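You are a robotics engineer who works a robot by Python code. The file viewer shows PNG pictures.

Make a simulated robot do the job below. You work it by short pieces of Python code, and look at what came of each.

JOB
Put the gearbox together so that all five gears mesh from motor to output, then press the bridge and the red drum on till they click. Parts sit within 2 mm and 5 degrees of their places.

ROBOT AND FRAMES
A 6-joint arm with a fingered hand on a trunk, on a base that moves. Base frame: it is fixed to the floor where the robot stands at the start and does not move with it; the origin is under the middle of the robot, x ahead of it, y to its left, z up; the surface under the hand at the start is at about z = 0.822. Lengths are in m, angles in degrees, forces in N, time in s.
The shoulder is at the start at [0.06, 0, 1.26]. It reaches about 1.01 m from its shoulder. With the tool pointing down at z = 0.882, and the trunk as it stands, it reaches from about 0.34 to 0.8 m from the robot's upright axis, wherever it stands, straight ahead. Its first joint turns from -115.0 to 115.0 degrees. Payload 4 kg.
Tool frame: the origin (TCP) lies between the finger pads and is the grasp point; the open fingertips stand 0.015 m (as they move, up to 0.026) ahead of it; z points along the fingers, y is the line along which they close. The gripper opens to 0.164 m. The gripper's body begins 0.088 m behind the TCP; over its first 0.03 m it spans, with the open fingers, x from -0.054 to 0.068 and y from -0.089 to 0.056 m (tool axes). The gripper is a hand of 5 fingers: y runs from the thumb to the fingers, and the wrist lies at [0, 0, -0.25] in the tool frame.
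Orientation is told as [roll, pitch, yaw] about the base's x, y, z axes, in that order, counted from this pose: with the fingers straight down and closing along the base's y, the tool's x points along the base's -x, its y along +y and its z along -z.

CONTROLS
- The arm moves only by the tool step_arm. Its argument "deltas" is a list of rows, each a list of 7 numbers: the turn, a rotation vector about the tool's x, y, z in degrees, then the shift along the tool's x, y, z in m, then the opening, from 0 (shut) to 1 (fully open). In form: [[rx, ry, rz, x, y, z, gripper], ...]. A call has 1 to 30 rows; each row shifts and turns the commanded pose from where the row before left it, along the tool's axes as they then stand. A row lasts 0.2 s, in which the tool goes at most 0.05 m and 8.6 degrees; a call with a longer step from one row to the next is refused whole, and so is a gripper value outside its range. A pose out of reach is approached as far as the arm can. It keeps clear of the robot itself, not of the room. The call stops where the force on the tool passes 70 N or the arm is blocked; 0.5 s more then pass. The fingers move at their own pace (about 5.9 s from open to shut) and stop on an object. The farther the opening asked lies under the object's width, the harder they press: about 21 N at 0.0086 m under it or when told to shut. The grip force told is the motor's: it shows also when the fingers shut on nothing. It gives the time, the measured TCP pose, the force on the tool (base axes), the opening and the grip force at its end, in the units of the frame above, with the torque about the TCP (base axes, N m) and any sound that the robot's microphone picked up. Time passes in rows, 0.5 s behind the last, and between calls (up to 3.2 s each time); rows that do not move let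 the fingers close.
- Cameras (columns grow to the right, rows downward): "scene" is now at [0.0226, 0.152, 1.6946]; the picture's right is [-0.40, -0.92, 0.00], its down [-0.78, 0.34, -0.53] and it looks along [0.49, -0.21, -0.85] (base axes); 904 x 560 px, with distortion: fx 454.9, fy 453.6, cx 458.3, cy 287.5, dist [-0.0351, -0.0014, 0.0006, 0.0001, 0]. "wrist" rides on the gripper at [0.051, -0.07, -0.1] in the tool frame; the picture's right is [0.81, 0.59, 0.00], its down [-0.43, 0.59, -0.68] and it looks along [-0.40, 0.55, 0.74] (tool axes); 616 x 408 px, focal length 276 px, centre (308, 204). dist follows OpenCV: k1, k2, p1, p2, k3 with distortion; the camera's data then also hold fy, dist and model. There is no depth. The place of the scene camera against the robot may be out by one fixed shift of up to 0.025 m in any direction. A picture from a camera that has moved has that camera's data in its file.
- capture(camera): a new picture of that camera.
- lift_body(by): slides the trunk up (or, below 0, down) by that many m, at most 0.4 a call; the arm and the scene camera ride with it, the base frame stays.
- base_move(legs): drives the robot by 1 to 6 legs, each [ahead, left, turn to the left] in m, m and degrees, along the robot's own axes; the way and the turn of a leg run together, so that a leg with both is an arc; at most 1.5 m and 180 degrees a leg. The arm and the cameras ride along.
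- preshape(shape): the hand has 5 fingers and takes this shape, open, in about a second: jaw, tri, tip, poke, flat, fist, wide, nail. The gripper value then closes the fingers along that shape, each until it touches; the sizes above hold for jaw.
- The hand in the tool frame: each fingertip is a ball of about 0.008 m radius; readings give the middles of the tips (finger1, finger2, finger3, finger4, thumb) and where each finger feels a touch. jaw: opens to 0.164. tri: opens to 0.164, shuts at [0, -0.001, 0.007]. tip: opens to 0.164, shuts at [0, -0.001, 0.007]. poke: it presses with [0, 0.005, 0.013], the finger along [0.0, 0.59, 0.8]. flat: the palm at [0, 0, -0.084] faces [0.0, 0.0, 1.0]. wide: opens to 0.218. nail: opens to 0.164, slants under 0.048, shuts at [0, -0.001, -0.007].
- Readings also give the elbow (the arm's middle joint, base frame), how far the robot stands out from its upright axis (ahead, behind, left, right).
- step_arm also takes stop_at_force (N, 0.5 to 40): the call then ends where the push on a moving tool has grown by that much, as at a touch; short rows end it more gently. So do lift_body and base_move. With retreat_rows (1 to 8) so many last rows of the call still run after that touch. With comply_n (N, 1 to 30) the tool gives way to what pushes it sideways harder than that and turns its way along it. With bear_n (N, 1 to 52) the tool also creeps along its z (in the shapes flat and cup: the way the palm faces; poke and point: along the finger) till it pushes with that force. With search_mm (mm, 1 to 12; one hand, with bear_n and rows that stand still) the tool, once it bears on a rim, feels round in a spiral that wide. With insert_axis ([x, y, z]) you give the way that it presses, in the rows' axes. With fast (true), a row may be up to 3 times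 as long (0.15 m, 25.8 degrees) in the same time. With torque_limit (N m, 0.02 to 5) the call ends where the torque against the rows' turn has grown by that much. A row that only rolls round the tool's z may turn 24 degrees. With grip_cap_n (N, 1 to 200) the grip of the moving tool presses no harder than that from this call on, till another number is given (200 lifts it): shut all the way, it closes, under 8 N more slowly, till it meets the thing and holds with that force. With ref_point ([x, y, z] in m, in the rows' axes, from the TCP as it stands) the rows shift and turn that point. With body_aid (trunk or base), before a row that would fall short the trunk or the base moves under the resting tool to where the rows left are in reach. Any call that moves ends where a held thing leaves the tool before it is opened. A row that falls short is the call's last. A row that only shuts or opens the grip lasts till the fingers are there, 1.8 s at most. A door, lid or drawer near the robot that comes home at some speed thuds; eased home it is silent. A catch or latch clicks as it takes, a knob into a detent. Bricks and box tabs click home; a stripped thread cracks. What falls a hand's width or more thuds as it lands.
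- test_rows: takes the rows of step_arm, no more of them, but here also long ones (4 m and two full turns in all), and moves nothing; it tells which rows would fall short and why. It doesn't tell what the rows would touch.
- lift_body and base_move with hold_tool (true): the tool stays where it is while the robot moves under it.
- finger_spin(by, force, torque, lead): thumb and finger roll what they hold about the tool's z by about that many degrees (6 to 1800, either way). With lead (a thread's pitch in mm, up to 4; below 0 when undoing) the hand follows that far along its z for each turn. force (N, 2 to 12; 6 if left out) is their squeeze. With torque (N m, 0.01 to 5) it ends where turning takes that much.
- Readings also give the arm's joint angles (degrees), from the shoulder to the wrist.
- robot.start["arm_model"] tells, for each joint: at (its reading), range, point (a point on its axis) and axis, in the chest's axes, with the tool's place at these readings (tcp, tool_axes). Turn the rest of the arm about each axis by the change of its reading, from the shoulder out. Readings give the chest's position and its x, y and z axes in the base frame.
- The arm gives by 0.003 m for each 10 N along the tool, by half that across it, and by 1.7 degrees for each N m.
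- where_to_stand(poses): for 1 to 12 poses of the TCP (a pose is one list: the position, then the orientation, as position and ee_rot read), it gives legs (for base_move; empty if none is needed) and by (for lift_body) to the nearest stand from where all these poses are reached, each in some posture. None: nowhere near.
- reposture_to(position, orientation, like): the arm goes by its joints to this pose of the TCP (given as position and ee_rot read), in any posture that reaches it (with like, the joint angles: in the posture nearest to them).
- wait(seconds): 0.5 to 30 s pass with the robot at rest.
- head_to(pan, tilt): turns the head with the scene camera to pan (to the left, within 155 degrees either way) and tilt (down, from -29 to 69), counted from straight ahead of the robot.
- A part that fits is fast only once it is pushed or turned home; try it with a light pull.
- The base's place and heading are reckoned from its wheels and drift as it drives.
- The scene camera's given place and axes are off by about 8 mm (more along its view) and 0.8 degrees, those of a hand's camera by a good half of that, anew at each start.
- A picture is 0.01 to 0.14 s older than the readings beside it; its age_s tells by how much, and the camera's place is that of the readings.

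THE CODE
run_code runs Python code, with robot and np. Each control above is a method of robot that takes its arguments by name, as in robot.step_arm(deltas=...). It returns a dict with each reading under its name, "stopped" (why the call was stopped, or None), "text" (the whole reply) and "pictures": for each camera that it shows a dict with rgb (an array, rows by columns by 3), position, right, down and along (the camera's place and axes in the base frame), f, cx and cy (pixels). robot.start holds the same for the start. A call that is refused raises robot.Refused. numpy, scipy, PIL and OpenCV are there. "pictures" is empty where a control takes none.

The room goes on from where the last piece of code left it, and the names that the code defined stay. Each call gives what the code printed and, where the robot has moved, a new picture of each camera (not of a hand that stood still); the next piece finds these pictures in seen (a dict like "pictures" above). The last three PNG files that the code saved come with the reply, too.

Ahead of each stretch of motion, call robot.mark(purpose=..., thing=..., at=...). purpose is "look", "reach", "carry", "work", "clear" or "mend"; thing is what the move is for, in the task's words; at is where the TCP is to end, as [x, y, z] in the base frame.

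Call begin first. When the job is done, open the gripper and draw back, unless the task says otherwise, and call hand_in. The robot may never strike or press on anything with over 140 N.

Request:
begin()

```text
The code runs in /workdir/runs/start0.
time: 0.0
position: [0.5216, 0.0361, 1.139]
ee_rot: [-0.1, 0.2, 0.0]
ft_force: [-0.2, -0.4, 0.0]
ft_torque: [0.01, -0.02, -0.05]
finger_gap: 0.164
finger_force: 0.1
shape: jaw
fingertips: [[0.0846, -0.0279, 0.0074], [0.0529, 0.0726, 0.0065], [-0.0527, 0.0732, 0.0071], [-0.0848, -0.0289, 0.0063], [-0.0005, -0.0901, 0.0074]]
joint angles: [-4.4, 12.2, 0.0, 113.9, 0.0, 53.9, -85.6]
elbow: [0.1724, 0.01, 1.5981]
trunk travel left (down, up): [-0.788, 0.202]
robot x, y, heading: [0.0029, 0.0013, -0.2]
stands out: [0.619, 0.308, 0.308, 0.308]
chest position: [0.0015, 0.0006, 1.2596]
chest axes: [[1.0, 0.0, -0.0011], [0.0, 1.0, -0.0009], [0.0011, 0.0009, 1.0]]
head pan, tilt: [-23.5, 57.9]
at 0 s; pictures: scene, wrist
```

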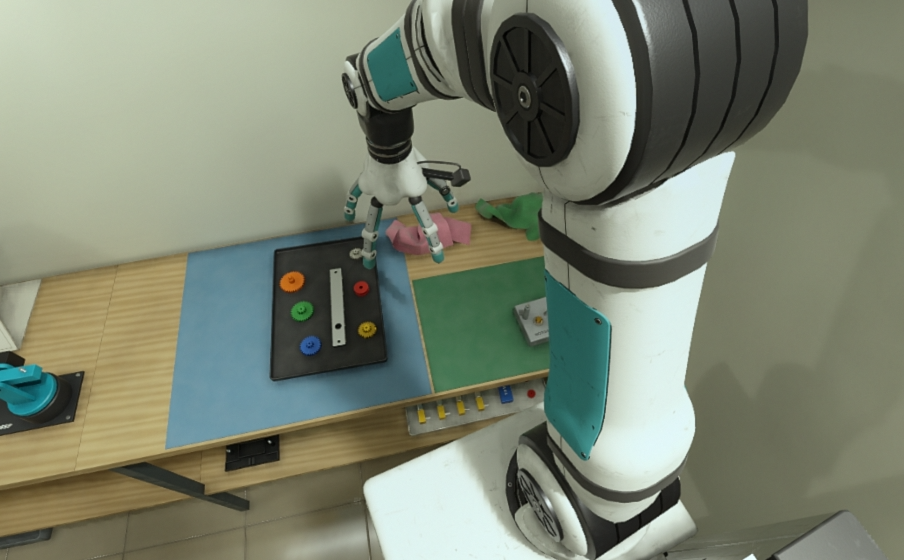

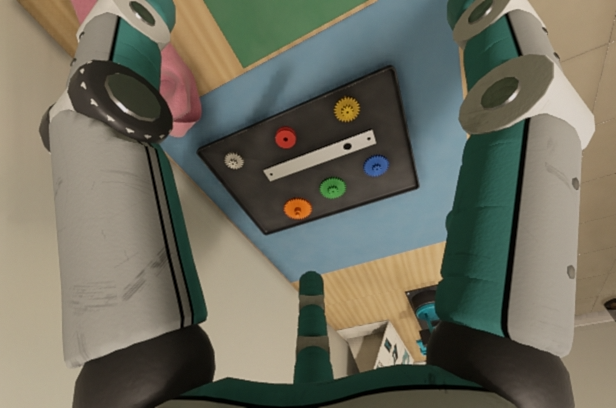

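```python
import cv2, json
from PIL import Image
s=robot.start
print({k:v for k,v in s.items() if k not in('pictures',)})
for k,p in s['pictures'].items():
    print(k,{a:b for a,b in p.items() if a!='rgb'})
def crop(p,x0,y0,x1,y1,sc,name):
    im=p['rgb'] if isinstance(p,dict) else p
    c=cv2.resize(im[y0:y1,x0:x1],None,fx=sc,fy=sc,interpolation=cv2.INTER_CUBIC)
    Image.fromarray(c).save(name)
crop(s['pictures']['scene'],260,225,400,390,6,'a.png')
crop(s['pictures']['scene'],470,270,570,370,8,'b.png')
crop(s['pictures']['wrist'],190,55,430,245,5,'c.png')
```

```text
{'stopped': None, 'text': 'time: 0.0\nposition: [0.5216, 0.0361, 1.139]\nee_rot: [-0.1, 0.2, 0.0]\nft_force: [-0.2, -0.4, 0.0]\nft_torque: [0.01, -0.02, -0.05]\nfinger_gap: 0.164\nfinger_force: 0.1\nshape: jaw\nfingertips: [[0.0846, -0.0279, 0.0074], [0.0529, 0.0726, 0.0065], [-0.0527, 0.0732, 0.0071], [-0.0848, -0.0289, 0.0063], [-0.0005, -0.0901, 0.0074]]\njoint angles: [-4.4, 12.2, 0.0, 113.9, 0.0, 53.9, -85.6]\nelbow: [0.1724, 0.01, 1.5981]\ntrunk travel left (down, up): [-0.788, 0.202]\nrobot x, y, heading: [0.0029, 0.0013, -0.2]\nstands out: [0.619, 0.308, 0.308, 0.308]\nchest position: [0.0015, 0.0006, 1.2596]\nchest axes: [[1.0, 0.0, -0.0011], [0.0, 1.0, -0.0009], [0.0011, 0.0009, 1.0]]\nhead pan, tilt: [-23.5, 57.9]', 'time': 0.0, 'position': [0.5216, 0.0361, 1.139], 'ee_rot': [-0.1, 0.2, 0.0], 'ft_force': [-0.2, -0.4, 0.0], 'ft_torque': [0.01, -0.02, -0.05], 'finger_gap': 0.164, 'finger_force': 0.1, 'shape': 'jaw', 'fingertips': [[0.0846, -0.0279, 0.0074], [0.0529, 0.0726, 0.0065], [-0.0527, 0.0732, 0.0071], [-0.0848, -0.0289, 0.0063], [-0.0005, -0.0901, 0.0074]], 'joint angles': [-4.4, 12.2, 0.0, 113.9, 0.0, 53.9, -85.6], 'elbow': [0.1724, 0.01, 1.5981], 'trunk travel left (down, up)': [-0.788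, 0.202], 'robot x, y, heading': [0.0029, 0.0013, -0.2], 'stands out': [0.619, 0.308, 0.308, 0.308], 'chest position': [0.0015, 0.0006, 1.2596], 'chest axes': [[1.0, 0.0, -0.0011], [0.0, 1.0, -0.0009], [0.0011, 0.0009, 1.0]], 'head pan, tilt': [-23.5, 57.9], 'arm_model': {'at': [-4.4, 12.16, 0.0, 113.91, -0.01, 53.94, -85.6], 'range': [[-112.0, 112.0], [-18.0, 155.0], [0.0, 0.0], [2.0, 147.0], [-164.0, 164.0], [-81.0, 81.0], [-172.0, 172.0]], 'point': [[0.0587, -0.0011, -0.0996], [0.0586, -0.0012, 0.0004], [0.0807, 0.0004, 0.1039], [0.1702, 0.0071, 0.3372], [0.2974, 0.0169, 0.2927], [0.5191, 0.0341, 0.1311], [0.5192, 0.0342, 0.0611]], 'axis': [[0.0011, 0.0009, -1.0], [-0.0767, 0.9971, 0.0009], [0.0, 0.0, 0.0], [-0.0767, 0.9971, 0.0009], [0.8067, 0.0626, -0.5877], [-0.0768, 0.997, 0.0007], [0.0012, 0.0008, -1.0]], 'slides': [False, False, False, False, False, False, False], 'tcp': [0.5194, 0.0343, -0.1189], 'tool_axes': [[-1.0, 0.0, -0.0012], [0.0, 1.0, 0.0008], [0.0012, 0.0008, -1.0]]}}
scene {'position': array([0.0226, 0.152 , 1.6946]), 'right': array([-0.3991, -0.9169,  0.0013]), 'down': array([-0.777 ,  0.3375, -0.5314]), 'along': array([ 0.4868, -0.2131, -0.8471]), 'f': 454.9, 'cx': 458.3, 'cy': 287.5, 'fy': 453.6, 'dist': array([-0.0351, -0.0014,  0.0006,  0.0001,  0.    ]), 'model': 'radial', 'age_s': 0.037}
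wrist {'position': array([ 0.4704, -0.0343,  1.2387]), 'right': array([-8.093e-01,  5.874e-01, -3.000e-04]), 'down': array([0.4329, 0.5969, 0.6755]), 'along': array([ 0.397 ,  0.5466, -0.7373]), 'f': 276.3, 'cx': 308.0, 'cy': 204.0, 'age_s': 0.018}
at 0 s; pictures: a.png, b.png, c.png
```

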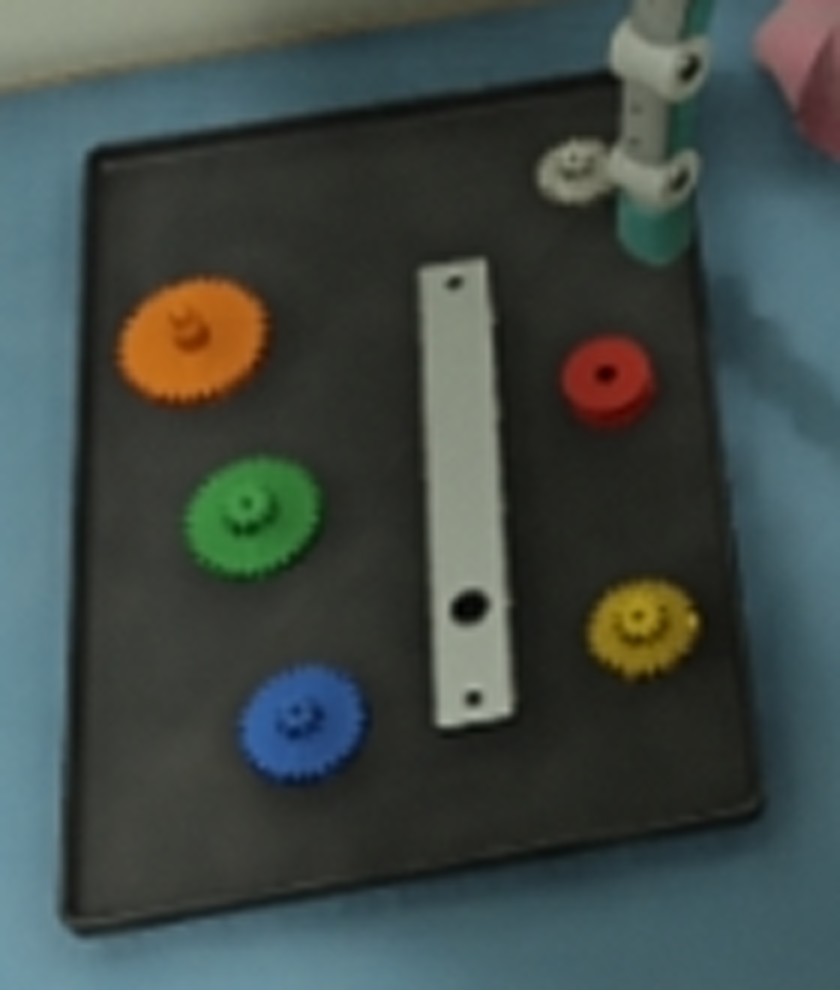

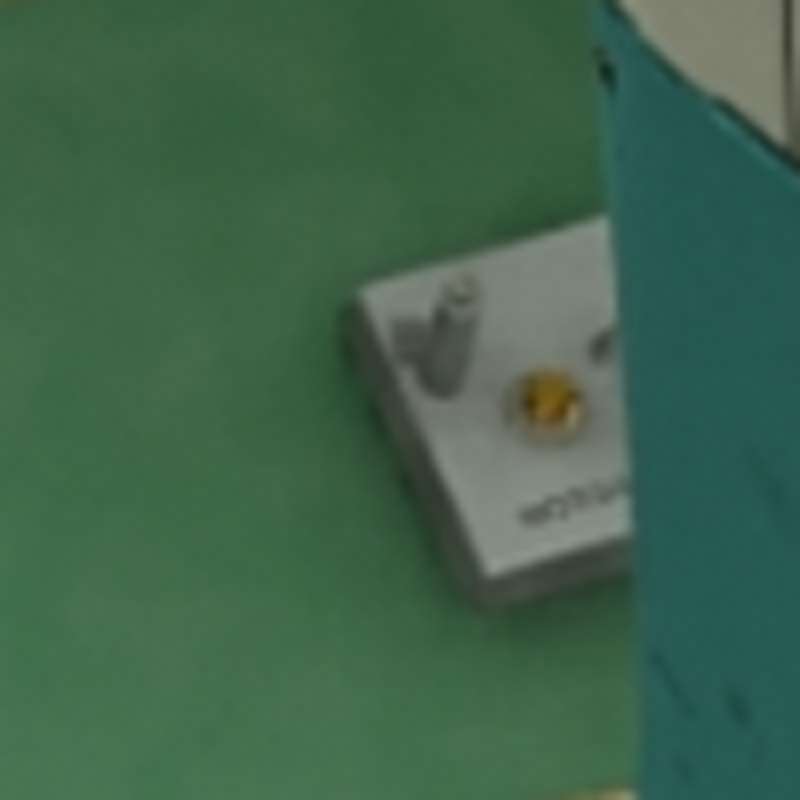

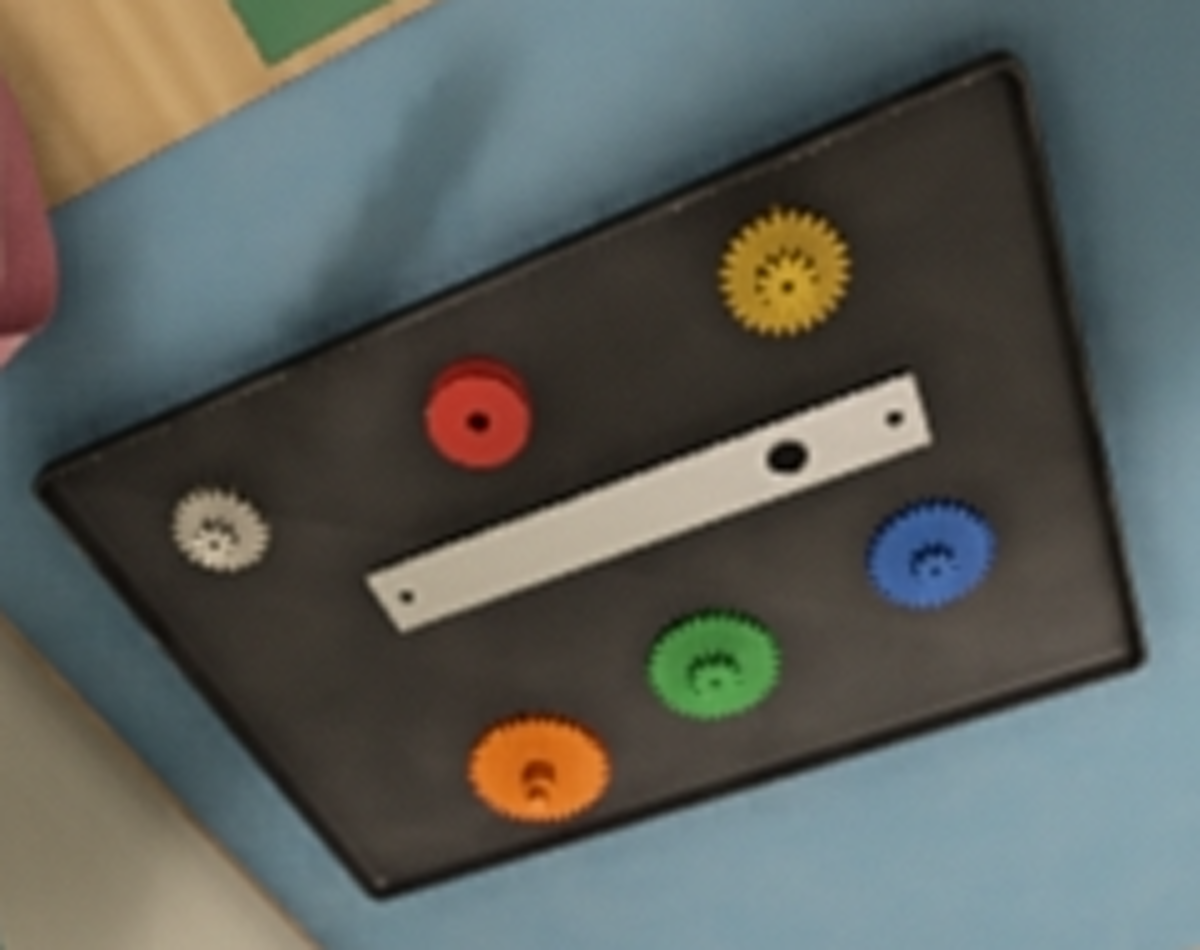

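```python
from scipy.spatial.transform import Rotation as Rot
def ray(p,u,v):
    if 'dist' in p:
        K=np.array([[p['f'],0,p['cx']],[0,p['fy'],p['cy']],[0,0,1]])
        x,y=cv2.undistortPoints(np.array([[[u,v]]],float),K,np.array(p['dist']))[0,0]
    else:
        x=(u-p['cx'])/p['f'];y=(v-p['cy'])/p['f']
    d=x*np.array(p['right'])+y*np.array(p['down'])+np.array(p['along'])
    return np.array(p['position']),d/np.linalg.norm(d)
def onz(p,u,v,z):
    o,d=ray(p,u,v); return o+d*(z-o[2])/d[2]
def proj(p,X):
    X=np.atleast_2d(X)-np.array(p['position'])
    z=X@np.array(p['along']);x=X@np.array(p['right'])/z;y=X@np.array(p['down'])/z
    if 'dist' in p:
        k1,k2,p1,p2,k3=p['dist'];r2=x*x+y*y;f=1+k1*r2+k2*r2*r2
        x,y=x*f+2*p1*x*y+p2*(r2+2*x*x),y*f+p1*(r2+2*y*y)+2*p2*x*y
    return np.stack([p['cx']+p['f']*x,p['cy']+p.get('fy',p['f'])*y],1)
def tri(rs):
    A=np.zeros((3,3));b=np.zeros(3)
    for o,d in rs:
        M=np.eye(3)-np.outer(d,d);A+=M;b+=M@o
    X=np.linalg.solve(A,b)
    return X,[np.linalg.norm(np.cross(X-o,d)) for o,d in rs]
np.set_printoptions(precision=4,suppress=True,linewidth=160)
S0=s['pictures']['scene'];W0=s['pictures']['wrist']
fs=lambda x,y:(260+(x+.5)/6-.5,225+(y+.5)/6-.5)
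fw=lambda x,y:(190+(x+.5)/5-.5,55+(y+.5)/5-.5)
pts={'orange':((194,340),(540,770)),'green':((254,516),(714,666)),'blue':((303,722),(930,555)),'yellow':((643,626),(785,273)),'white':((577,171),(220,531)),'drum':((606,374),(478,422)),'h1':((455,283),(407,597)),'h2':((473,698),(894,418)),'hb':((469,606),(787,457))}
for k,(a,b) in pts.items():
    print(k,tri([ray(S0,*fs(*a)),ray(W0,*fw(*b))]),onz(S0,*fs(*a),.83),onz(W0,*fw(*b),.83))
for a in [(360,290),(485,577),(548,405),(445,380),(607,215)]:
    print(onz(S0,470+a[0]/8,270+a[1]/8,.84))
```

```text
orange (array([0.7217, 0.2821, 0.7995]), [np.float64(0.010309778708002211), np.float64(0.010309778708002048)]) [0.6856 0.2747 0.83  ] [0.7151 0.2665 0.83  ]
green (array([0.6328, 0.2797, 0.7966]), [np.float64(0.008660398885411107), np.float64(0.008660398885411189)]) [0.6008 0.2713 0.83  ] [0.6283 0.2621 0.83  ]
blue (array([0.5388, 0.2833, 0.796 ]), [np.float64(0.0068705159535832425), np.float64(0.006870515953583295)]) [0.5127 0.2747 0.83  ] [0.5387 0.2643 0.83  ]
yellow (array([0.5293, 0.1582, 0.7885]), [np.float64(0.005529480840890627), np.float64(0.0055294808408905115)]) [0.5015 0.1545 0.83  ] [0.5275 0.1445 0.83  ]
white (array([0.752 , 0.1191, 0.786 ]), [np.float64(0.010782453994457802), np.float64(0.010782453994457932)]) [0.7041 0.1181 0.83  ] [0.7358 0.1088 0.83  ]
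drum (array([0.6433, 0.1386, 0.7916]), [np.float64(0.008305981039650962), np.float64(0.008305981039650898)]) [0.6084 0.1354 0.83  ] [0.6355 0.1288 0.83  ]
h1 (array([0.7106, 0.1808, 0.794 ]), [np.float64(0.010310501690880576), np.float64(0.010310501690880377)]) [0.6714 0.1765 0.83  ] [0.7015 0.169  0.83  ]
h2 (array([0.5235, 0.2241, 0.7944]), [np.float64(0.006262193158424118), np.float64(0.006262193158424092)]) [0.4981 0.2176 0.83  ] [0.5236 0.2082 0.83  ]
hb (array([0.5619, 0.2153, 0.794 ]), [np.float64(0.006874419035862208), np.float64(0.006874419035862105)]) [0.5338 0.2091 0.83  ] [0.5596 0.2001 0.83  ]
[ 0.4208 -0.1563  0.84  ]
[ 0.3318 -0.1467  0.84  ]
[ 0.3695 -0.186   0.84  ]
[ 0.3871 -0.1644  0.84  ]
[ 0.4149 -0.2294  0.84  ]
at 0 s; pictures: none, as the robot has not moved
```

```python
from scipy.spatial.transform import Slerp
import pickle
R0=np.diag([-1.,1,-1])
def Rof(rpy): return Rot.from_euler('xyz',rpy,degrees=True).as_matrix()@R0
def camR(p): return np.stack([p['right'],p['down'],p['along']],1)
Rt=Rof(s['ee_rot']);print(Rt.T@(W0['position']-np.array(s['position'])),Rt.T@camR(W0))
LOG=[s];cur=s;G=1.0
VIEWS={'start':s}
def keep(r,name=None):
    global cur
    cur=r;LOG.append(r)
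    if name: VIEWS[name]=r
    return r
def brief(r):
    print('\n'.join(l for l in r['text'].split('\n') if not l.startswith(('elbow','trunk','robot x','stands','chest','head'))))
def rows_from(poses,p,R):
    rows=[]
    for (q,Q,g) in poses:
        rv=Rot.from_matrix(R.T@Q).as_rotvec(degrees=True)
        rows.append([*map(float,rv),*map(float,R.T@(q-p)),float(g)]);p,R=q,Q
    return rows
def plan(way,yaw,g=None,v=0.04,w=7.0,yaw0=None,nmin=2,rp=(0,0),frm=None):
    # smooth path through way points (corner-rounded), yaw interpolated
    frm=frm or cur
    p0=np.array(frm['position']);e0=np.array(frm['ee_rot'],float)
    if yaw0 is not None: e0[2]=yaw0+((e0[2]-yaw0+180)%360-180)
    P=np.array([p0]+[np.array(x,float) for x in way])
    for _ in range(3):
        if len(P)>2:
            Q=[P[0]]
            for i in range(len(P)-1):
                if i>0:Q.append(.75*P[i]+.25*P[i+1])
                if i<len(P)-2:Q.append(.25*P[i]+.75*P[i+1])
            P=np.array(Q+[P[-1]])
    L=np.r_[0,np.cumsum(np.linalg.norm(np.diff(P,axis=0),axis=1))]
    e1=np.array([rp[0],rp[1],yaw],float)
    n=int(max(nmin,np.ceil(max(L[-1]/v,abs(e1[2]-e0[2])/w))+2));n=min(n,30)
    wt=np.ones(n)
    if n>=5: wt[[0,-1]]=.35;wt[[1,-2]]=.72
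    t=np.cumsum(wt)/wt.sum()
    g=G if g is None else g
    poses=[(np.array([np.interp(a*L[-1],L,P[:,k]) for k in range(3)]),Rof(e0+(e1-e0)*a),g) for a in t]
    return rows_from(poses,p0,Rof(e0))
def go(way,yaw,g=None,name=None,kw={},**k):
    global G
    rows=plan(way,yaw,g,**k);G=rows[-1][6]
    r=keep(robot.step_arm(deltas=rows,**kw),name);brief(r);return r
print(robot.test_rows(deltas=plan([[0.385,-0.15,0.985]],-90))['text'])
robot.mark(purpose='look',thing='gearbox',at=[0.385,-0.15,0.985])
brief(keep(robot.preshape(shape='tri')))
r=go([[0.385,-0.15,0.985]],-90,name='L1')
```

```text
[ 0.0515 -0.0706 -0.0994] [[ 0.8093 -0.4305 -0.3996]
 [ 0.5874  0.5957  0.5479]
 [ 0.0021 -0.678   0.735 ]]
every row is in reach
fingertips at the last pose, as now bent (base frame): [[0.357, -0.065, 0.978], [0.458, -0.097, 0.979], [0.458, -0.203, 0.978], [0.357, -0.235, 0.978], [0.295, -0.15, 0.978]]
time: 0.9
position: [0.5211, 0.0357, 1.139]
ee_rot: [-0.1, 0.2, 0.0]
ft_force: [0.0, -0.3, 0.2]
ft_torque: [-0.01, 0.01, -0.02]
finger_gap: 0.164
finger_force: 0.1
shape: tri
fingertips: [[0.1113, -0.0365, -0.0089], [0.0529, 0.0726, 0.0065], [-0.0527, 0.0732, 0.0071], [-0.1107, -0.0358, -0.0091], [-0.0005, -0.0901, 0.0074]]
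joint angles: [-4.4, 12.1, 0.0, 113.9, -0.1, 54.0, -85.6]
time: 4.8
position: [0.3852, -0.1511, 0.9847]
ee_rot: [-0.1, 0.0, -89.8]
ft_force: [0.6, 0.0, 0.4]
ft_torque: [0.0, -0.02, -0.01]
finger_gap: 0.1637
finger_force: 0.1
shape: tri
fingertips: [[0.1115, -0.0356, -0.0115], [0.0529, 0.0726, 0.0065], [-0.0527, 0.0732, 0.0071], [-0.1117, -0.0361, -0.0111], [-0.0005, -0.0901, 0.0074]]
joint angles: [24.8, 18.3, 0.0, 136.1, 0.0, 25.7, -25.0]
joints allow a turn about the tool's z of: [190.0, -140.0]
at 5 s; pictures: scene, wrist
```

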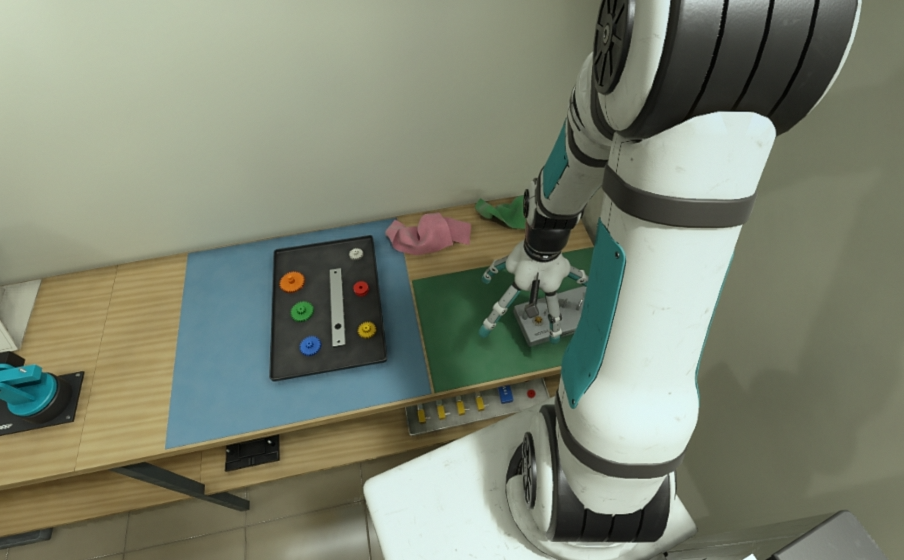

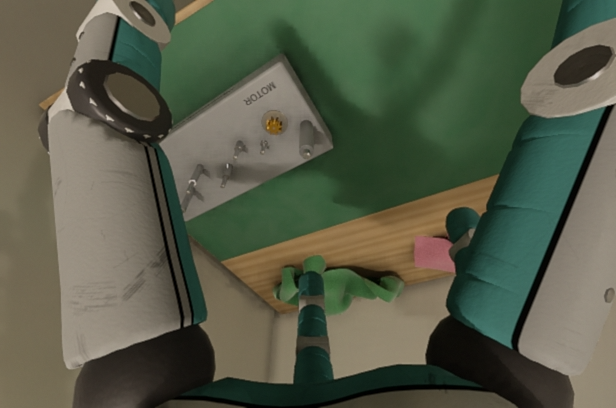

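```python
W1=seen['wrist'];S1=seen['scene']
crop(W1,160,45,345,225,6,'a.png')
crop(S1,500,270,600,360,8,'b.png')
for a in [(283,54),(332,146),(274,124),(186,220),(305,126),(200,167)]:
    print(onz(W1,*a,.84))
print({k:v for k,v in W1.items() if k!='rgb'})
```

```text
[ 0.3529 -0.1512  0.84  ]
[ 0.4462 -0.1643  0.84  ]
[ 0.3942 -0.196   0.84  ]
[ 0.4282 -0.3706  0.84  ]
[ 0.413  -0.1735  0.84  ]
[ 0.3856 -0.2917  0.84  ]
{'position': array([ 0.3153, -0.0994,  1.0828]), 'right': array([ 0.5853,  0.8109, -0.0002]), 'down': array([ 0.5975, -0.431 ,  0.6761]), 'along': array([ 0.5482, -0.3959, -0.7367]), 'f': 276.3, 'cx': 308.0, 'cy': 204.0, 'age_s': 0.019}
at 5 s; pictures: a.png, b.png
```

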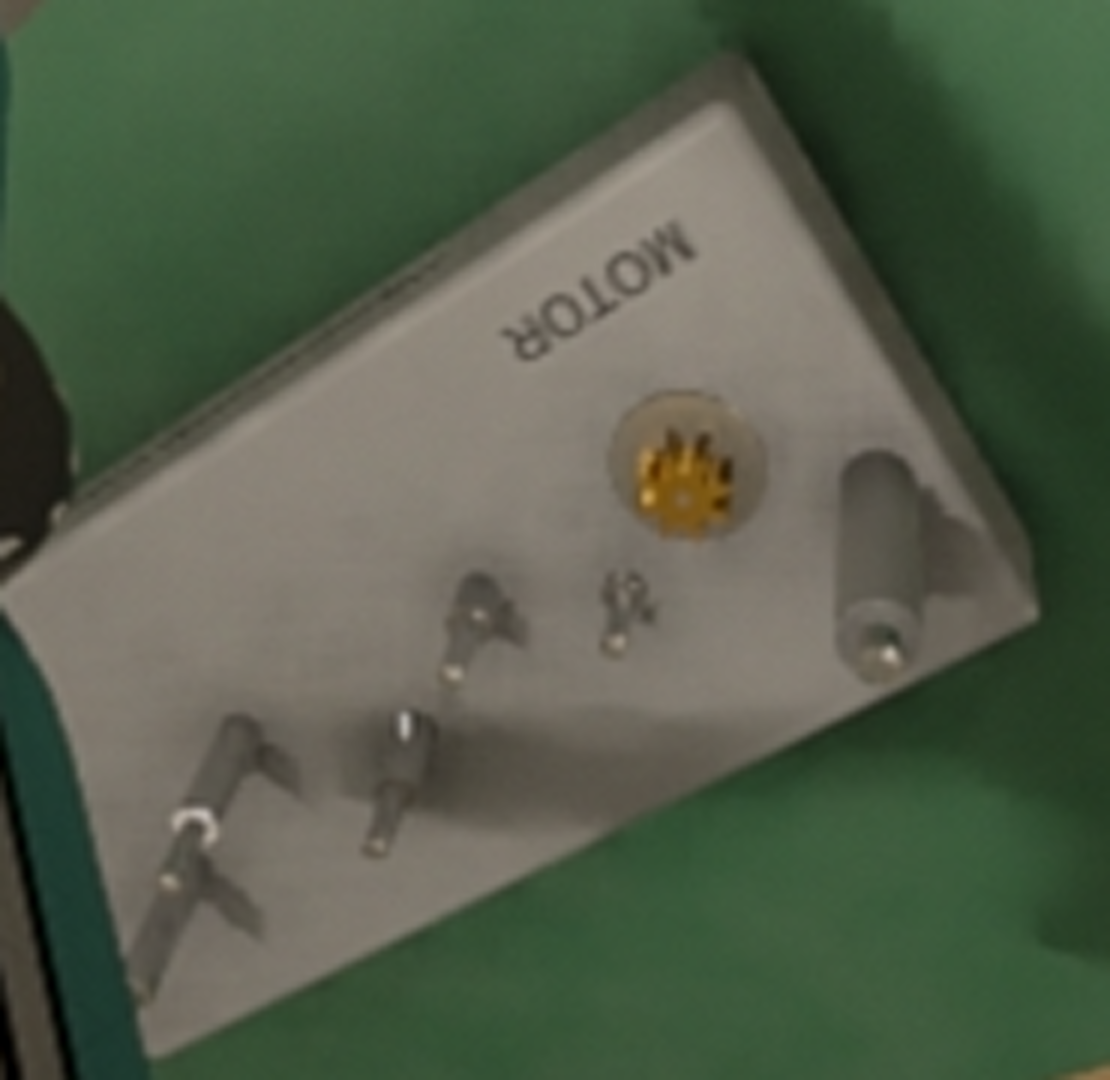

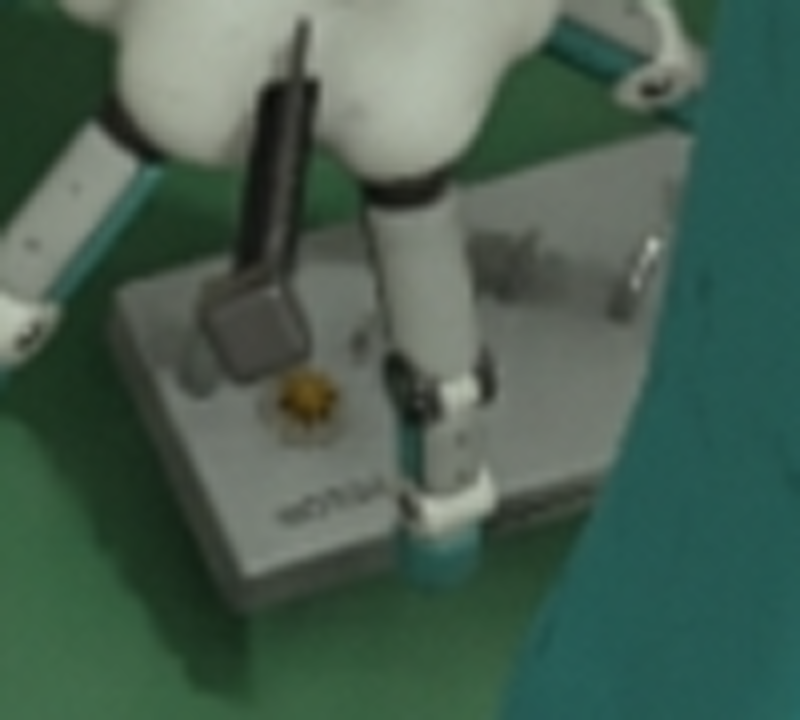

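```python
Tc=np.array([0.0515,-0.0705,-0.0995]);Rc=np.array([[0.8090,-0.4325,-0.398],[0.5878,0.5953,0.5478],[0,-0.6771,0.7359]])
u_,_,vt=np.linalg.svd(Rc);Rc=u_@vt
def camat(p,yaw):
    R=Rof([0,0,yaw]);C=R@Rc
    return dict(position=np.array(p)+R@Tc,right=C[:,0],down=C[:,1],along=C[:,2],f=276.3,cx=308,cy=204)
f1=lambda x,y:(160+(x+.5)/6-.5,45+(y+.5)/6-.5)
zb=.847
B={k:onz(W1,*f1(*a),zb) for k,a in dict(c1=(722,100),c2=(1040,612),m=(687,462),s1=(625,590),s2=(480,595),s3=(412,725),s4=(242,735),s5=(190,880),p1=(877,485)).items()}
print(B)
p1=B['p1'];d=(B['s5']-p1);d/=np.linalg.norm(d);p2=p1+d*.182;print(p2,np.linalg.norm(B['s5']-p1))
X=np.array([p1,p1+[0,0,.045],p2,p2+[0,0,.045],B['m'],B['s3']])
for p,y in [((.40,-.27,.935),-80),((.41,-.28,.94),-75),((.41,-.29,.94),-90),((.40,-.28,.945),-65)]:
    print(p,y,proj(camat(p,y),X).round().tolist())
```

```text
{'c1': array([ 0.3544, -0.1549,  0.847 ]), 'c2': array([ 0.4435, -0.1621,  0.847 ]), 'm': array([ 0.3902, -0.1916,  0.847 ]), 's1': array([ 0.4011, -0.214 ,  0.847 ]), 's2': array([ 0.3881, -0.2335,  0.847 ]), 's3': array([ 0.3992, -0.2611,  0.847 ]), 's4': array([ 0.3836, -0.2863,  0.847 ]), 's5': array([ 0.3992, -0.3201,  0.847 ]), 'p1': array([ 0.4101, -0.1705,  0.847 ])}
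[ 0.3969 -0.352   0.847 ] 0.15004627482862085
(0.4, -0.27, 0.935) -80 [[457.0, 64.0], [492.0, 91.0], [213.0, 156.0], [196.0, 192.0], [417.0, 48.0], [319.0, 110.0]]
(0.41, -0.28, 0.94) -75 [[470.0, 53.0], [508.0, 78.0], [213.0, 130.0], [195.0, 164.0], [433.0, 33.0], [328.0, 89.0]]
(0.41, -0.29, 0.94) -90 [[482.0, -8.0], [530.0, 3.0], [235.0, 144.0], [221.0, 179.0], [432.0, -17.0], [333.0, 76.0]]
(0.4, -0.28, 0.945) -65 [[461.0, 95.0], [492.0, 125.0], [215.0, 124.0], [197.0, 156.0], [433.0, 72.0], [333.0, 104.0]]
at 5 s; pictures: none, as the robot has not moved
```

```python
robot.mark(purpose='look',thing='gearbox',at=[0.40,-0.272,0.945])
r=go([[0.40,-0.272,0.945]],-70,name='L2',v=0.03)
W2=r['pictures']['wrist']
crop(W2,170,20,350,200,6,'a.png')
crop(W2,330,10,510,190,6,'b.png')
```

```text
time: 7.2
position: [0.4003, -0.2701, 0.946]
ee_rot: [0.1, 0.2, -70.0]
ft_force: [-0.1, 0.2, 0.9]
ft_torque: [-0.04, -0.02, -0.01]
finger_gap: 0.1637
finger_force: 0.2
shape: tri
fingertips: [[0.1115, -0.0356, -0.0115], [0.0529, 0.0726, 0.0065], [-0.0527, 0.0732, 0.0071], [-0.1117, -0.0361, -0.0111], [-0.0005, -0.0901, 0.0074]]
joint angles: [38.7, 31.5, 0.0, 121.8, 0.6, 26.8, -59.2]
joints allow a turn about the tool's z of: [230.0, -110.0]
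Traceback (most recent call last):
  File "code6", line 4, in <module>
    W2=r['pictures']['wrist']
       ~~~~~~~~~~~~~^^^^^^^^^
KeyError: 'wrist'
at 7 s; pictures: scene, wrist
```

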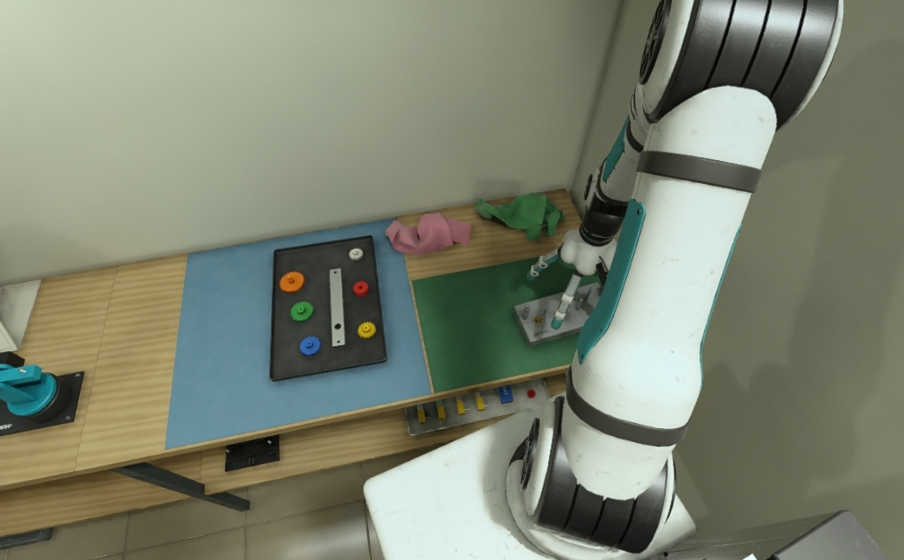

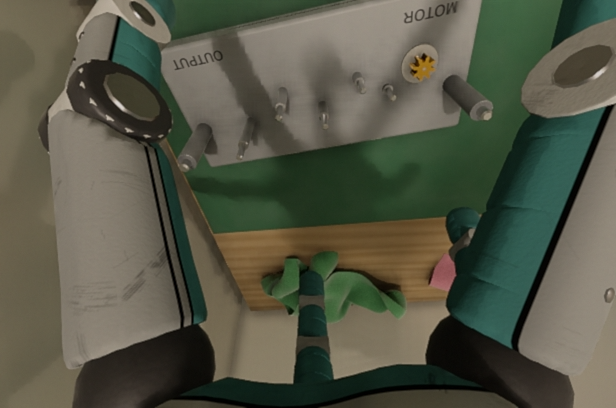

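```python
def snap(name,cam='wrist',n=4):
    rs=[robot.capture(camera=cam) for _ in range(n)]
    p=dict(rs[-1]['pictures'][cam])
    p['rgb']=np.mean([x['pictures'][cam]['rgb'] for x in rs],0).round().astype(np.uint8)
    p['tcp']=np.array(rs[-1].get('position',cur['position']));p['rot']=np.array(rs[-1].get('ee_rot',cur['ee_rot']))
    p['tips']=np.array(rs[-1].get('fingertips',cur['fingertips']))
    PIC[name]=p;p['last']=rs[-1]['text'];return p
PIC={'W0':W0,'W1':W1}
W0['tcp']=np.array(s['position']);W0['rot']=np.array(s['ee_rot']);W1['tcp']=np.array(VIEWS['L1']['position']);W1['rot']=np.array(VIEWS['L1']['ee_rot'])
W2=snap('W2');print({k:v for k,v in W2.items() if k!='rgb'})
print({k:v for k,v in seen['wrist'].items() if k!='rgb'})
def zoom(p,x0,y0,x1,y1,sc,name,marks=(),lines=(),gain=True,grid=10):
    im=p['rgb'] if isinstance(p,dict) else p
    c=im[y0:y1,x0:x1].astype(np.float32)
    if gain:
        lo,hi=np.percentile(c,[.5,99.8]);c=(c-lo)/(hi-lo)*255
    c=np.clip(cv2.resize(c,None,fx=sc,fy=sc,interpolation=cv2.INTER_CUBIC),0,255).astype(np.uint8).copy()
    T=lambda u,v:(int(round((u-x0+.5)*sc-.5)),int(round((v-y0+.5)*sc-.5)))
    if grid:
        for u in range((x0//grid+1)*grid,x1,grid):
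            a=T(u,y0)[0];cv2.line(c,(a,0),(a,8),(255,255,0),1);cv2.putText(c,str(u),(a-12,20),0,.38,(255,255,0),1)
        for v in range((y0//grid+1)*grid,y1,grid):
            a=T(x0,v)[1];cv2.line(c,(0,a),(8,a),(255,255,0),1);cv2.putText(c,str(v),(10,a+4),0,.38,(255,255,0),1)
    for u,v in marks: cv2.drawMarker(c,T(u,v),(255,0,255),cv2.MARKER_CROSS,9,1)
    for L in lines: cv2.polylines(c,[np.array([T(*q) for q in L],np.int32)],False,(0,255,255),1,cv2.LINE_AA)
    if name: Image.fromarray(c).save(name)
    return c
zoom(W2,170,80,300,180,9,'a.png');zoom(W2,305,35,445,140,9,'b.png');zoom(W2,395,35,505,135,9,'c.png');
```

```text
{'position': array([ 0.3168, -0.247 ,  1.0452]), 'right': array([0.2779, 0.9606, 0.0055]), 'down': array([ 0.7052, -0.2079,  0.6779]), 'along': array([ 0.6524, -0.1845, -0.7352]), 'f': 276.3, 'cx': 308.0, 'cy': 204.0, 'age_s': 0.037, 'tcp': array([ 0.4003, -0.2701,  0.946 ]), 'rot': array([  0.1,   0.2, -70. ]), 'tips': array([[ 0.1115, -0.0356, -0.0115],
       [ 0.0529,  0.0726,  0.0065],
       [-0.0527,  0.0732,  0.0071],
       [-0.1117, -0.0361, -0.0111],
       [-0.0005, -0.0901,  0.0074]]), 'last': 'taken'}
{'position': array([ 0.3168, -0.247 ,  1.0452]), 'right': array([0.2779, 0.9606, 0.0055]), 'down': array([ 0.7052, -0.2079,  0.6779]), 'along': array([ 0.6524, -0.1845, -0.7352]), 'f': 276.3, 'cx': 308.0, 'cy': 204.0, 'age_s': 0.037}
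at 7 s; pictures: a.png, b.png, c.png
```

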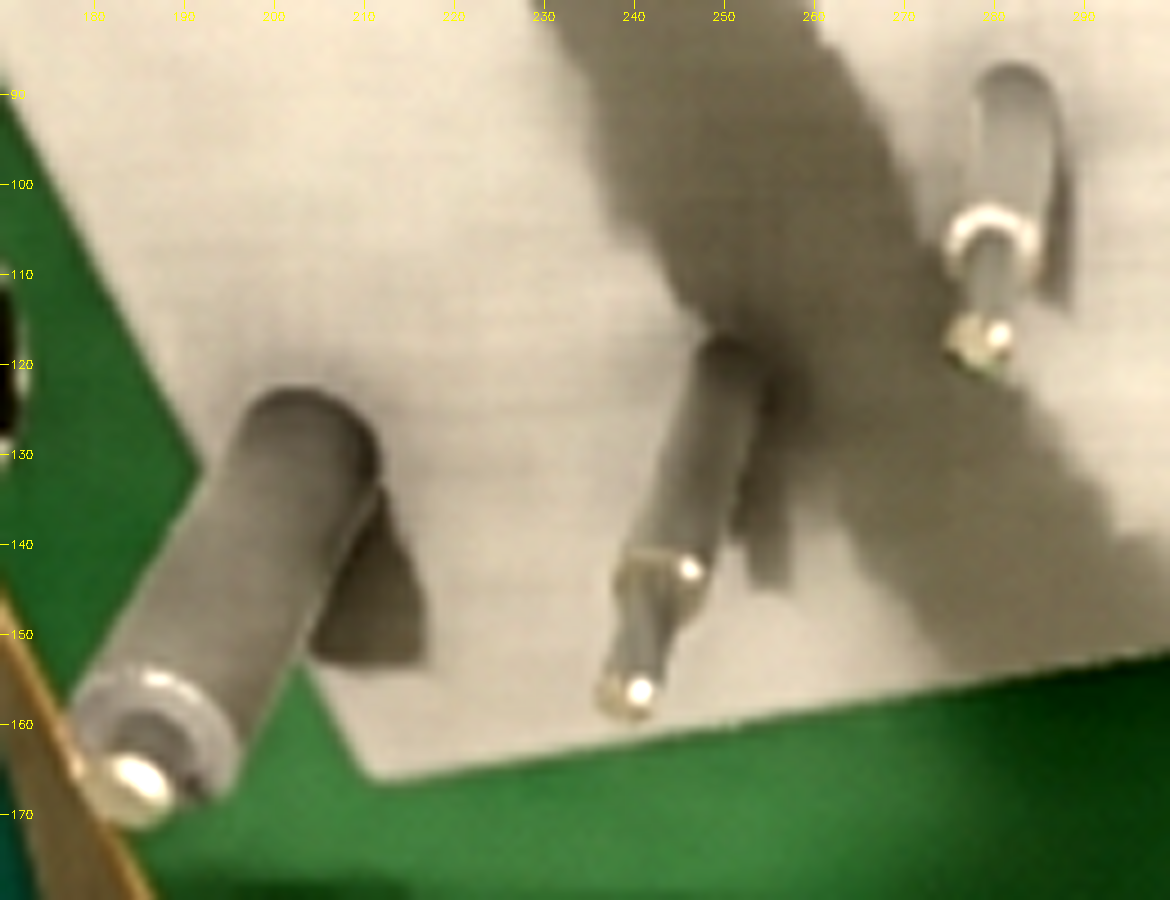

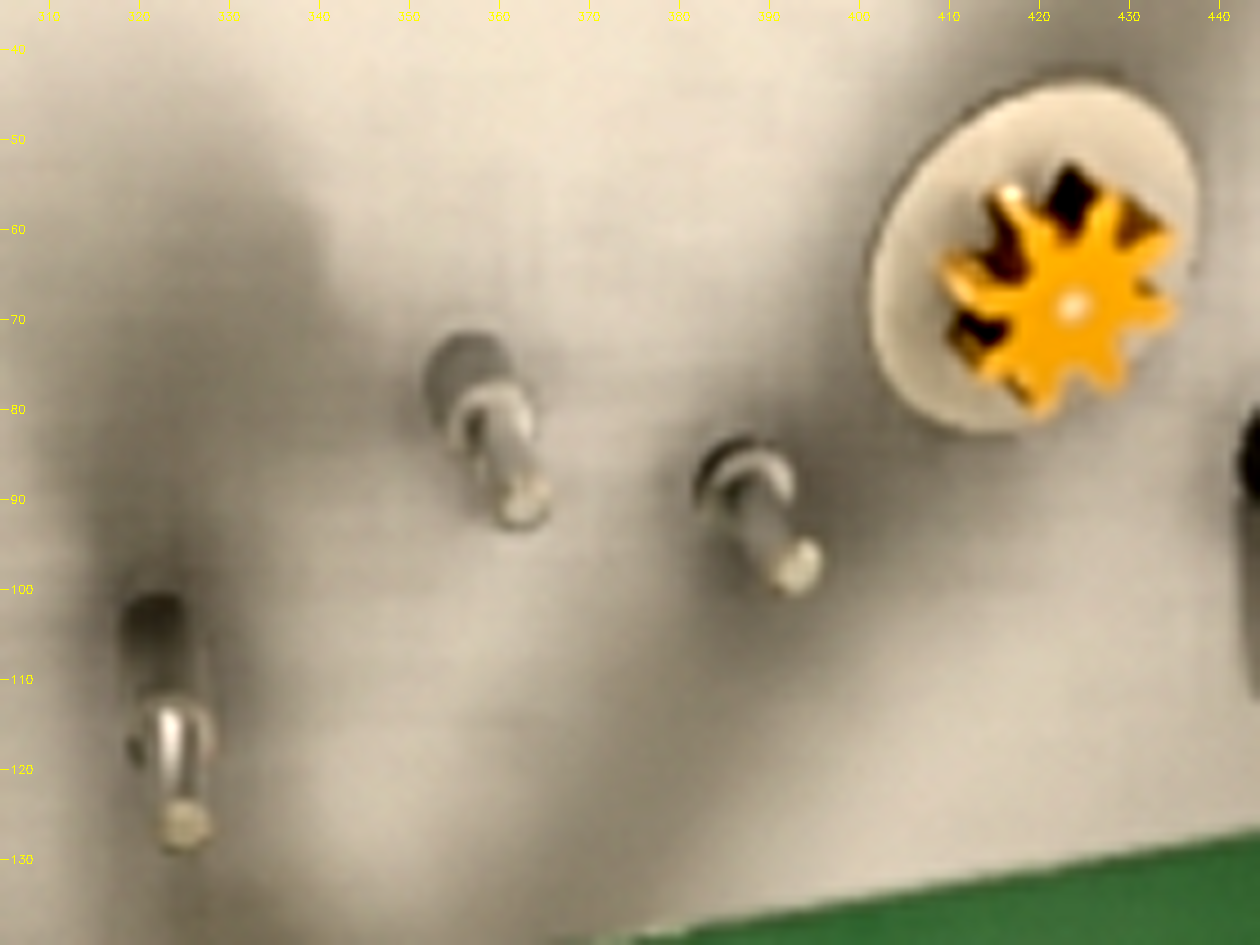

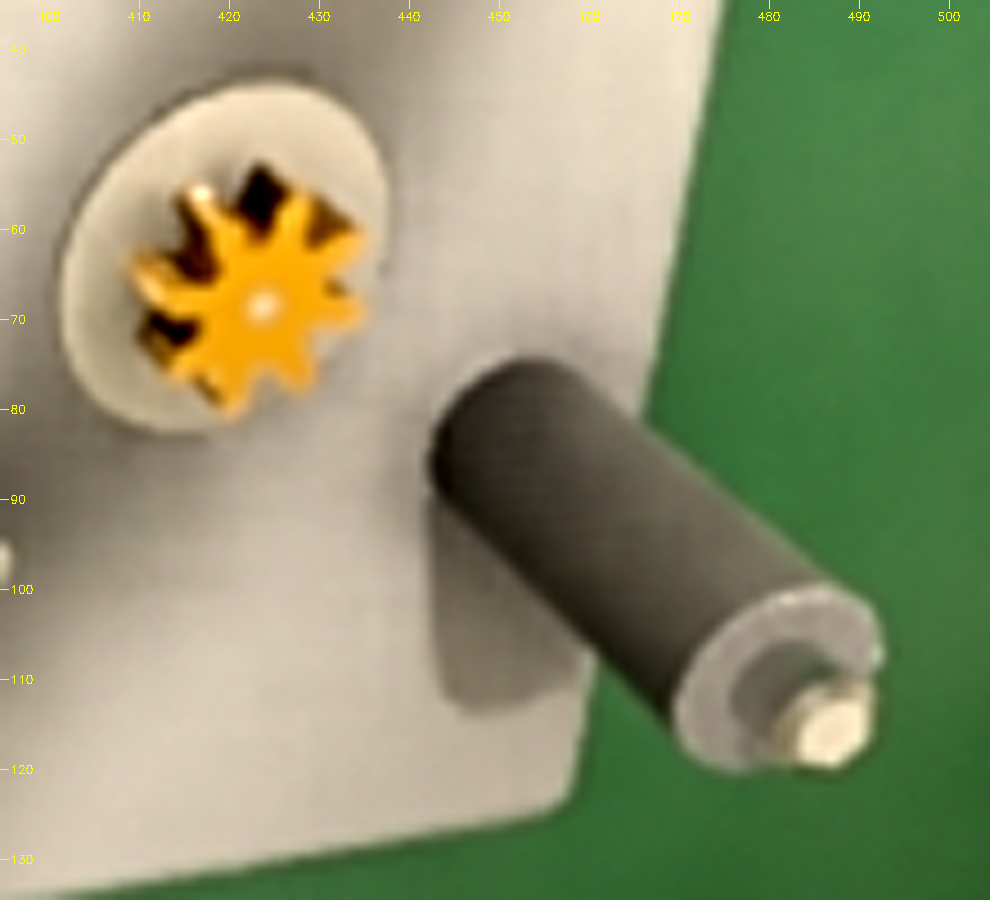

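```python
zoom(W1,175,130,255,225,11,'a.png');zoom(W1,250,100,340,170,12,'b.png');
zoom(W0,220,85,370,160,8,'c.png');
```

```text
at 7 s; pictures: a.png, b.png, c.png
```

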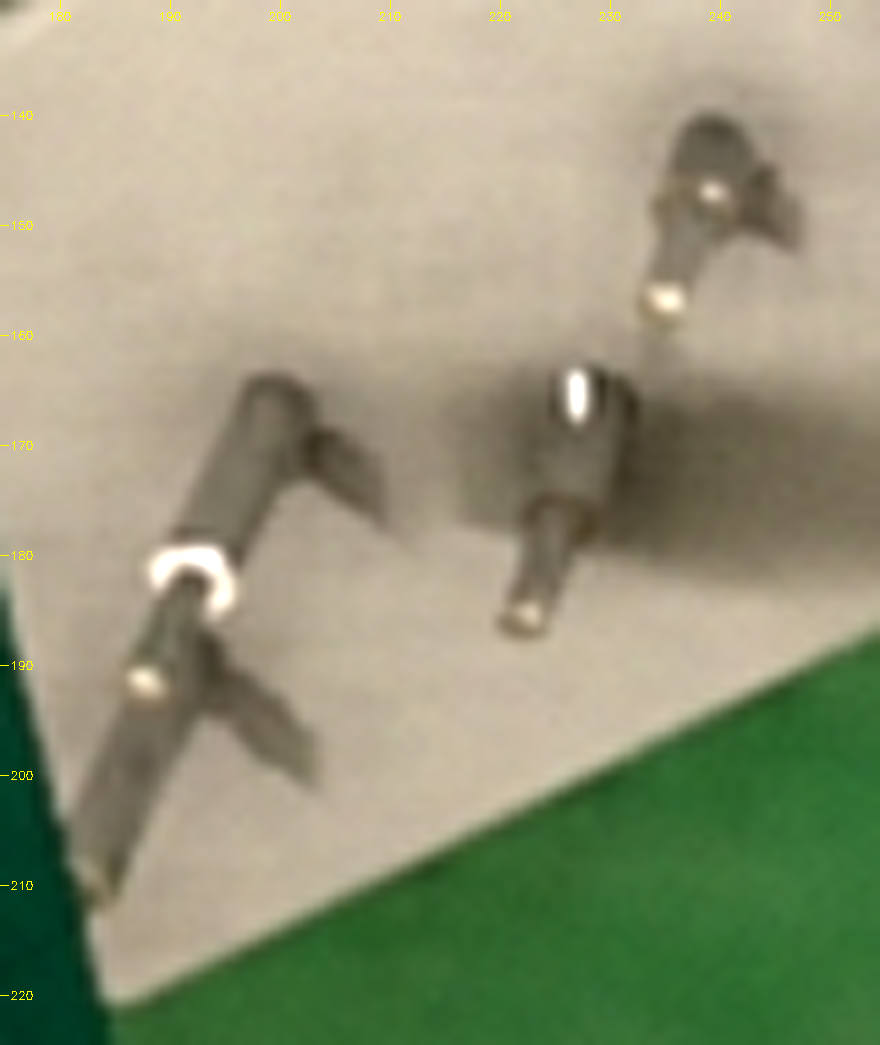

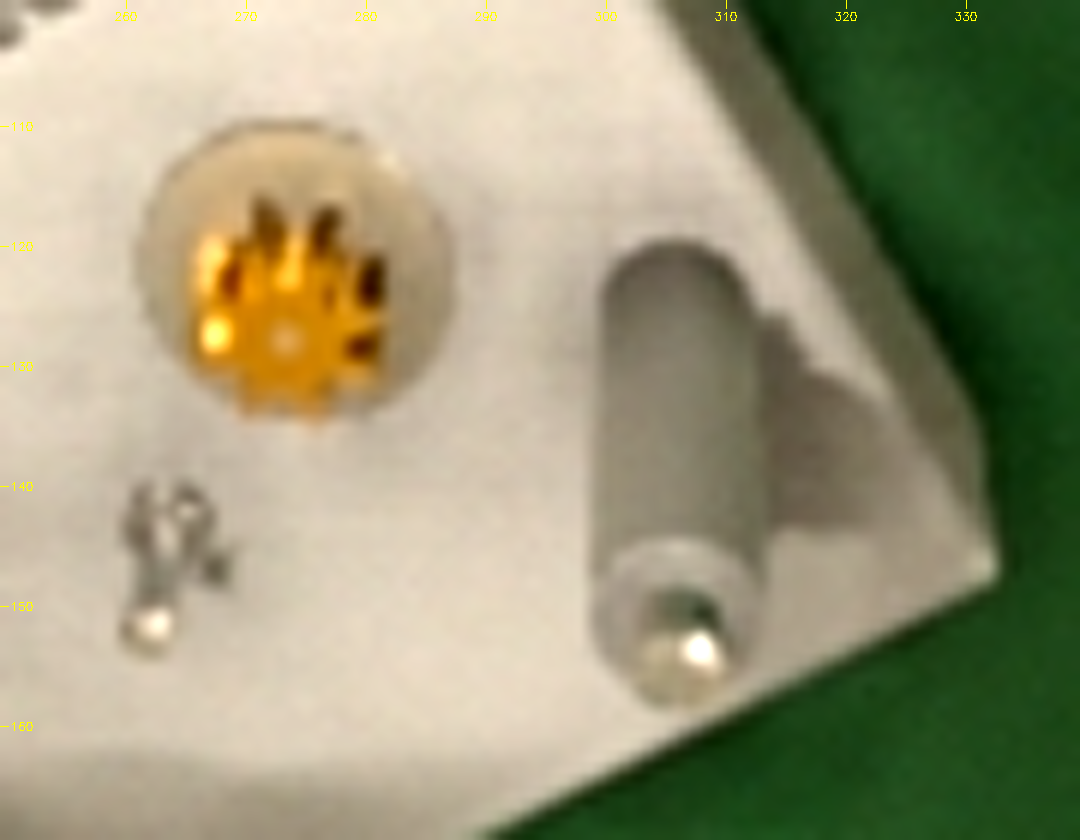

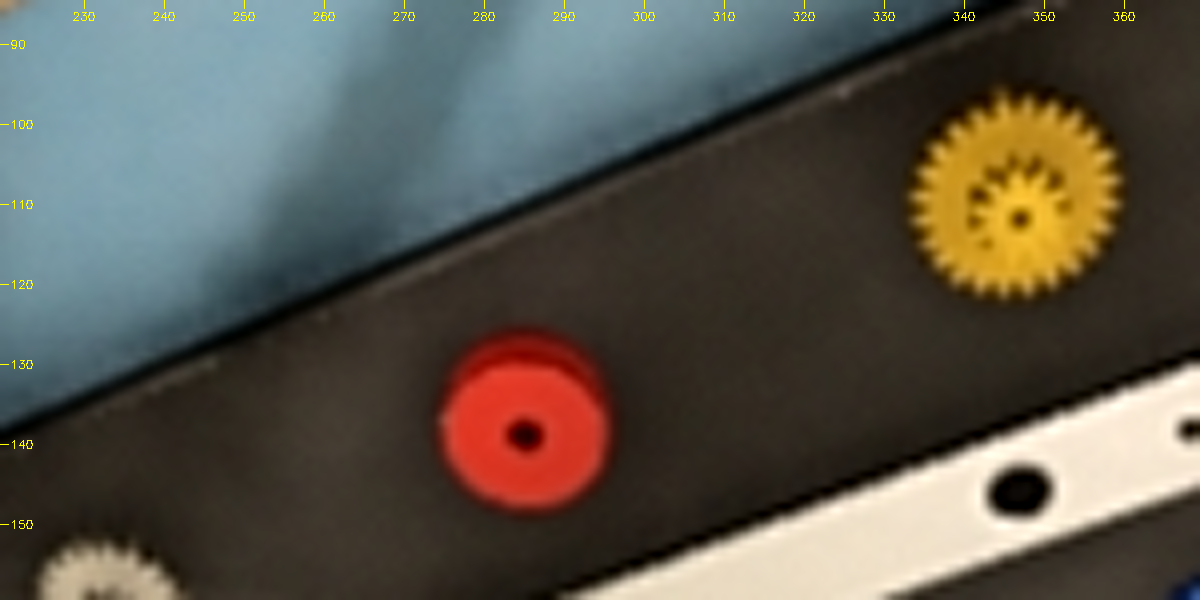

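```python
def F(x0,y0,sc): return lambda x,y:(x0+(x+.5)/sc-.5,y0+(y+.5)/sc-.5)
a2,b2,c2=F(170,80,9),F(305,35,9),F(395,35,9);a1,b1=F(175,130,11),F(250,100,12)
OBS={'W2':dict(s4t=a2(978,342),s4s=a2(992,245),s4b=a2(1015,102),s5t=a2(627,690),s5s=a2(662,587),s5b=a2(733,370),p2t=a2(128,787),p2s=a2(155,737),p2b=a2(305,448),cB=a2(367,785),
 s3t=b2(184,824),s3s=b2(170,740),s3b=b2(158,632),s2t=b2(522,500),s2s=b2(491,425),s2b=b2(467,376),s1t=b2(795,566),s1s=b2(750,490),s1b=b2(738,479),mt=b2(1072,305),md=b2(1035,257),p1t=c2(826,725),p1s=c2(778,680),p1b=c2(512,435),cA=c2(570,808)),
 'W1':dict(s4t=a1(146,682),s4s=a1(192,582),s4b=a1(277,408),s3t=a1(523,617),s3s=a1(555,525),s2t=a1(664,302),s2s=a1(692,212),s2b=a1(712,152),s1t=b1(148,630),s1s=b1(163,532),mt=b1(285,341),md=b1(296,271),p1t=b1(680,663),p1s=b1(677,617),p1b=b1(678,315),cA=b1(1003,576))}
for k in OBS['W1']:
    X,e=tri([ray(PIC[v],*OBS[v][k]) for v in ('W1','W2')]);print(k,X,round(e[0]*1000,2))
print('rectify')
def ortho(p,c,z,half,res=0.0002):
    n=int(2*half/res);g=(np.arange(n)-(n-1)/2)*res
    # picture: up = +x, left = +y (seen from above)
    Y,X=np.meshgrid(c[1]-g,c[0]-g)
    uv=proj(p,np.stack([X.ravel(),Y.ravel(),np.full(X.size,z)],1)).reshape(n,n,2).astype(np.float32)
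    return cv2.remap(p['rgb'],uv[...,0],uv[...,1],cv2.INTER_CUBIC)
ims=[];ims2=[]
for k in ['white','yellow','blue','green','orange']:
    c=onz(W0,*fw(*pts[k][1]),.83);ims.append(ortho(W0,c,.83,.032))
    c=onz(S0,*fs(*pts[k][0]),.815);ims2.append(ortho(S1,c,.815,.032))
Image.fromarray(np.vstack([np.hstack(ims),np.hstack(ims2)])).save('a.png')
```

```text
s4t [ 0.3828 -0.2837  0.889 ] 0.16
s4s [ 0.3822 -0.2834  0.8761] 0.13
s4b [ 0.3819 -0.2833  0.8504] 0.17
s3t [ 0.3995 -0.2587  0.8819] 0.27
s3s [ 0.3995 -0.2591  0.8686] 0.17
s2t [ 0.3873 -0.2316  0.8733] 0.18
s2s [ 0.387  -0.2317  0.8597] 0.13
s2b [ 0.3869 -0.232   0.8494] 0.03
s1t [ 0.4005 -0.2126  0.8658] 0.25
s1s [ 0.4    -0.2128  0.852 ] 0.31
mt [ 0.3905 -0.1912  0.8593] 0.06
md [ 0.3901 -0.1909  0.8495] 0.19
p1t [ 0.41   -0.1693  0.8983] 0.34
p1s [ 0.4098 -0.1696  0.8924] 0.17
p1b [ 0.4097 -0.1698  0.8491] 0.02
cA [ 0.4445 -0.1624  0.8474] 0.18
rectify
at 7 s; pictures: a.png
```

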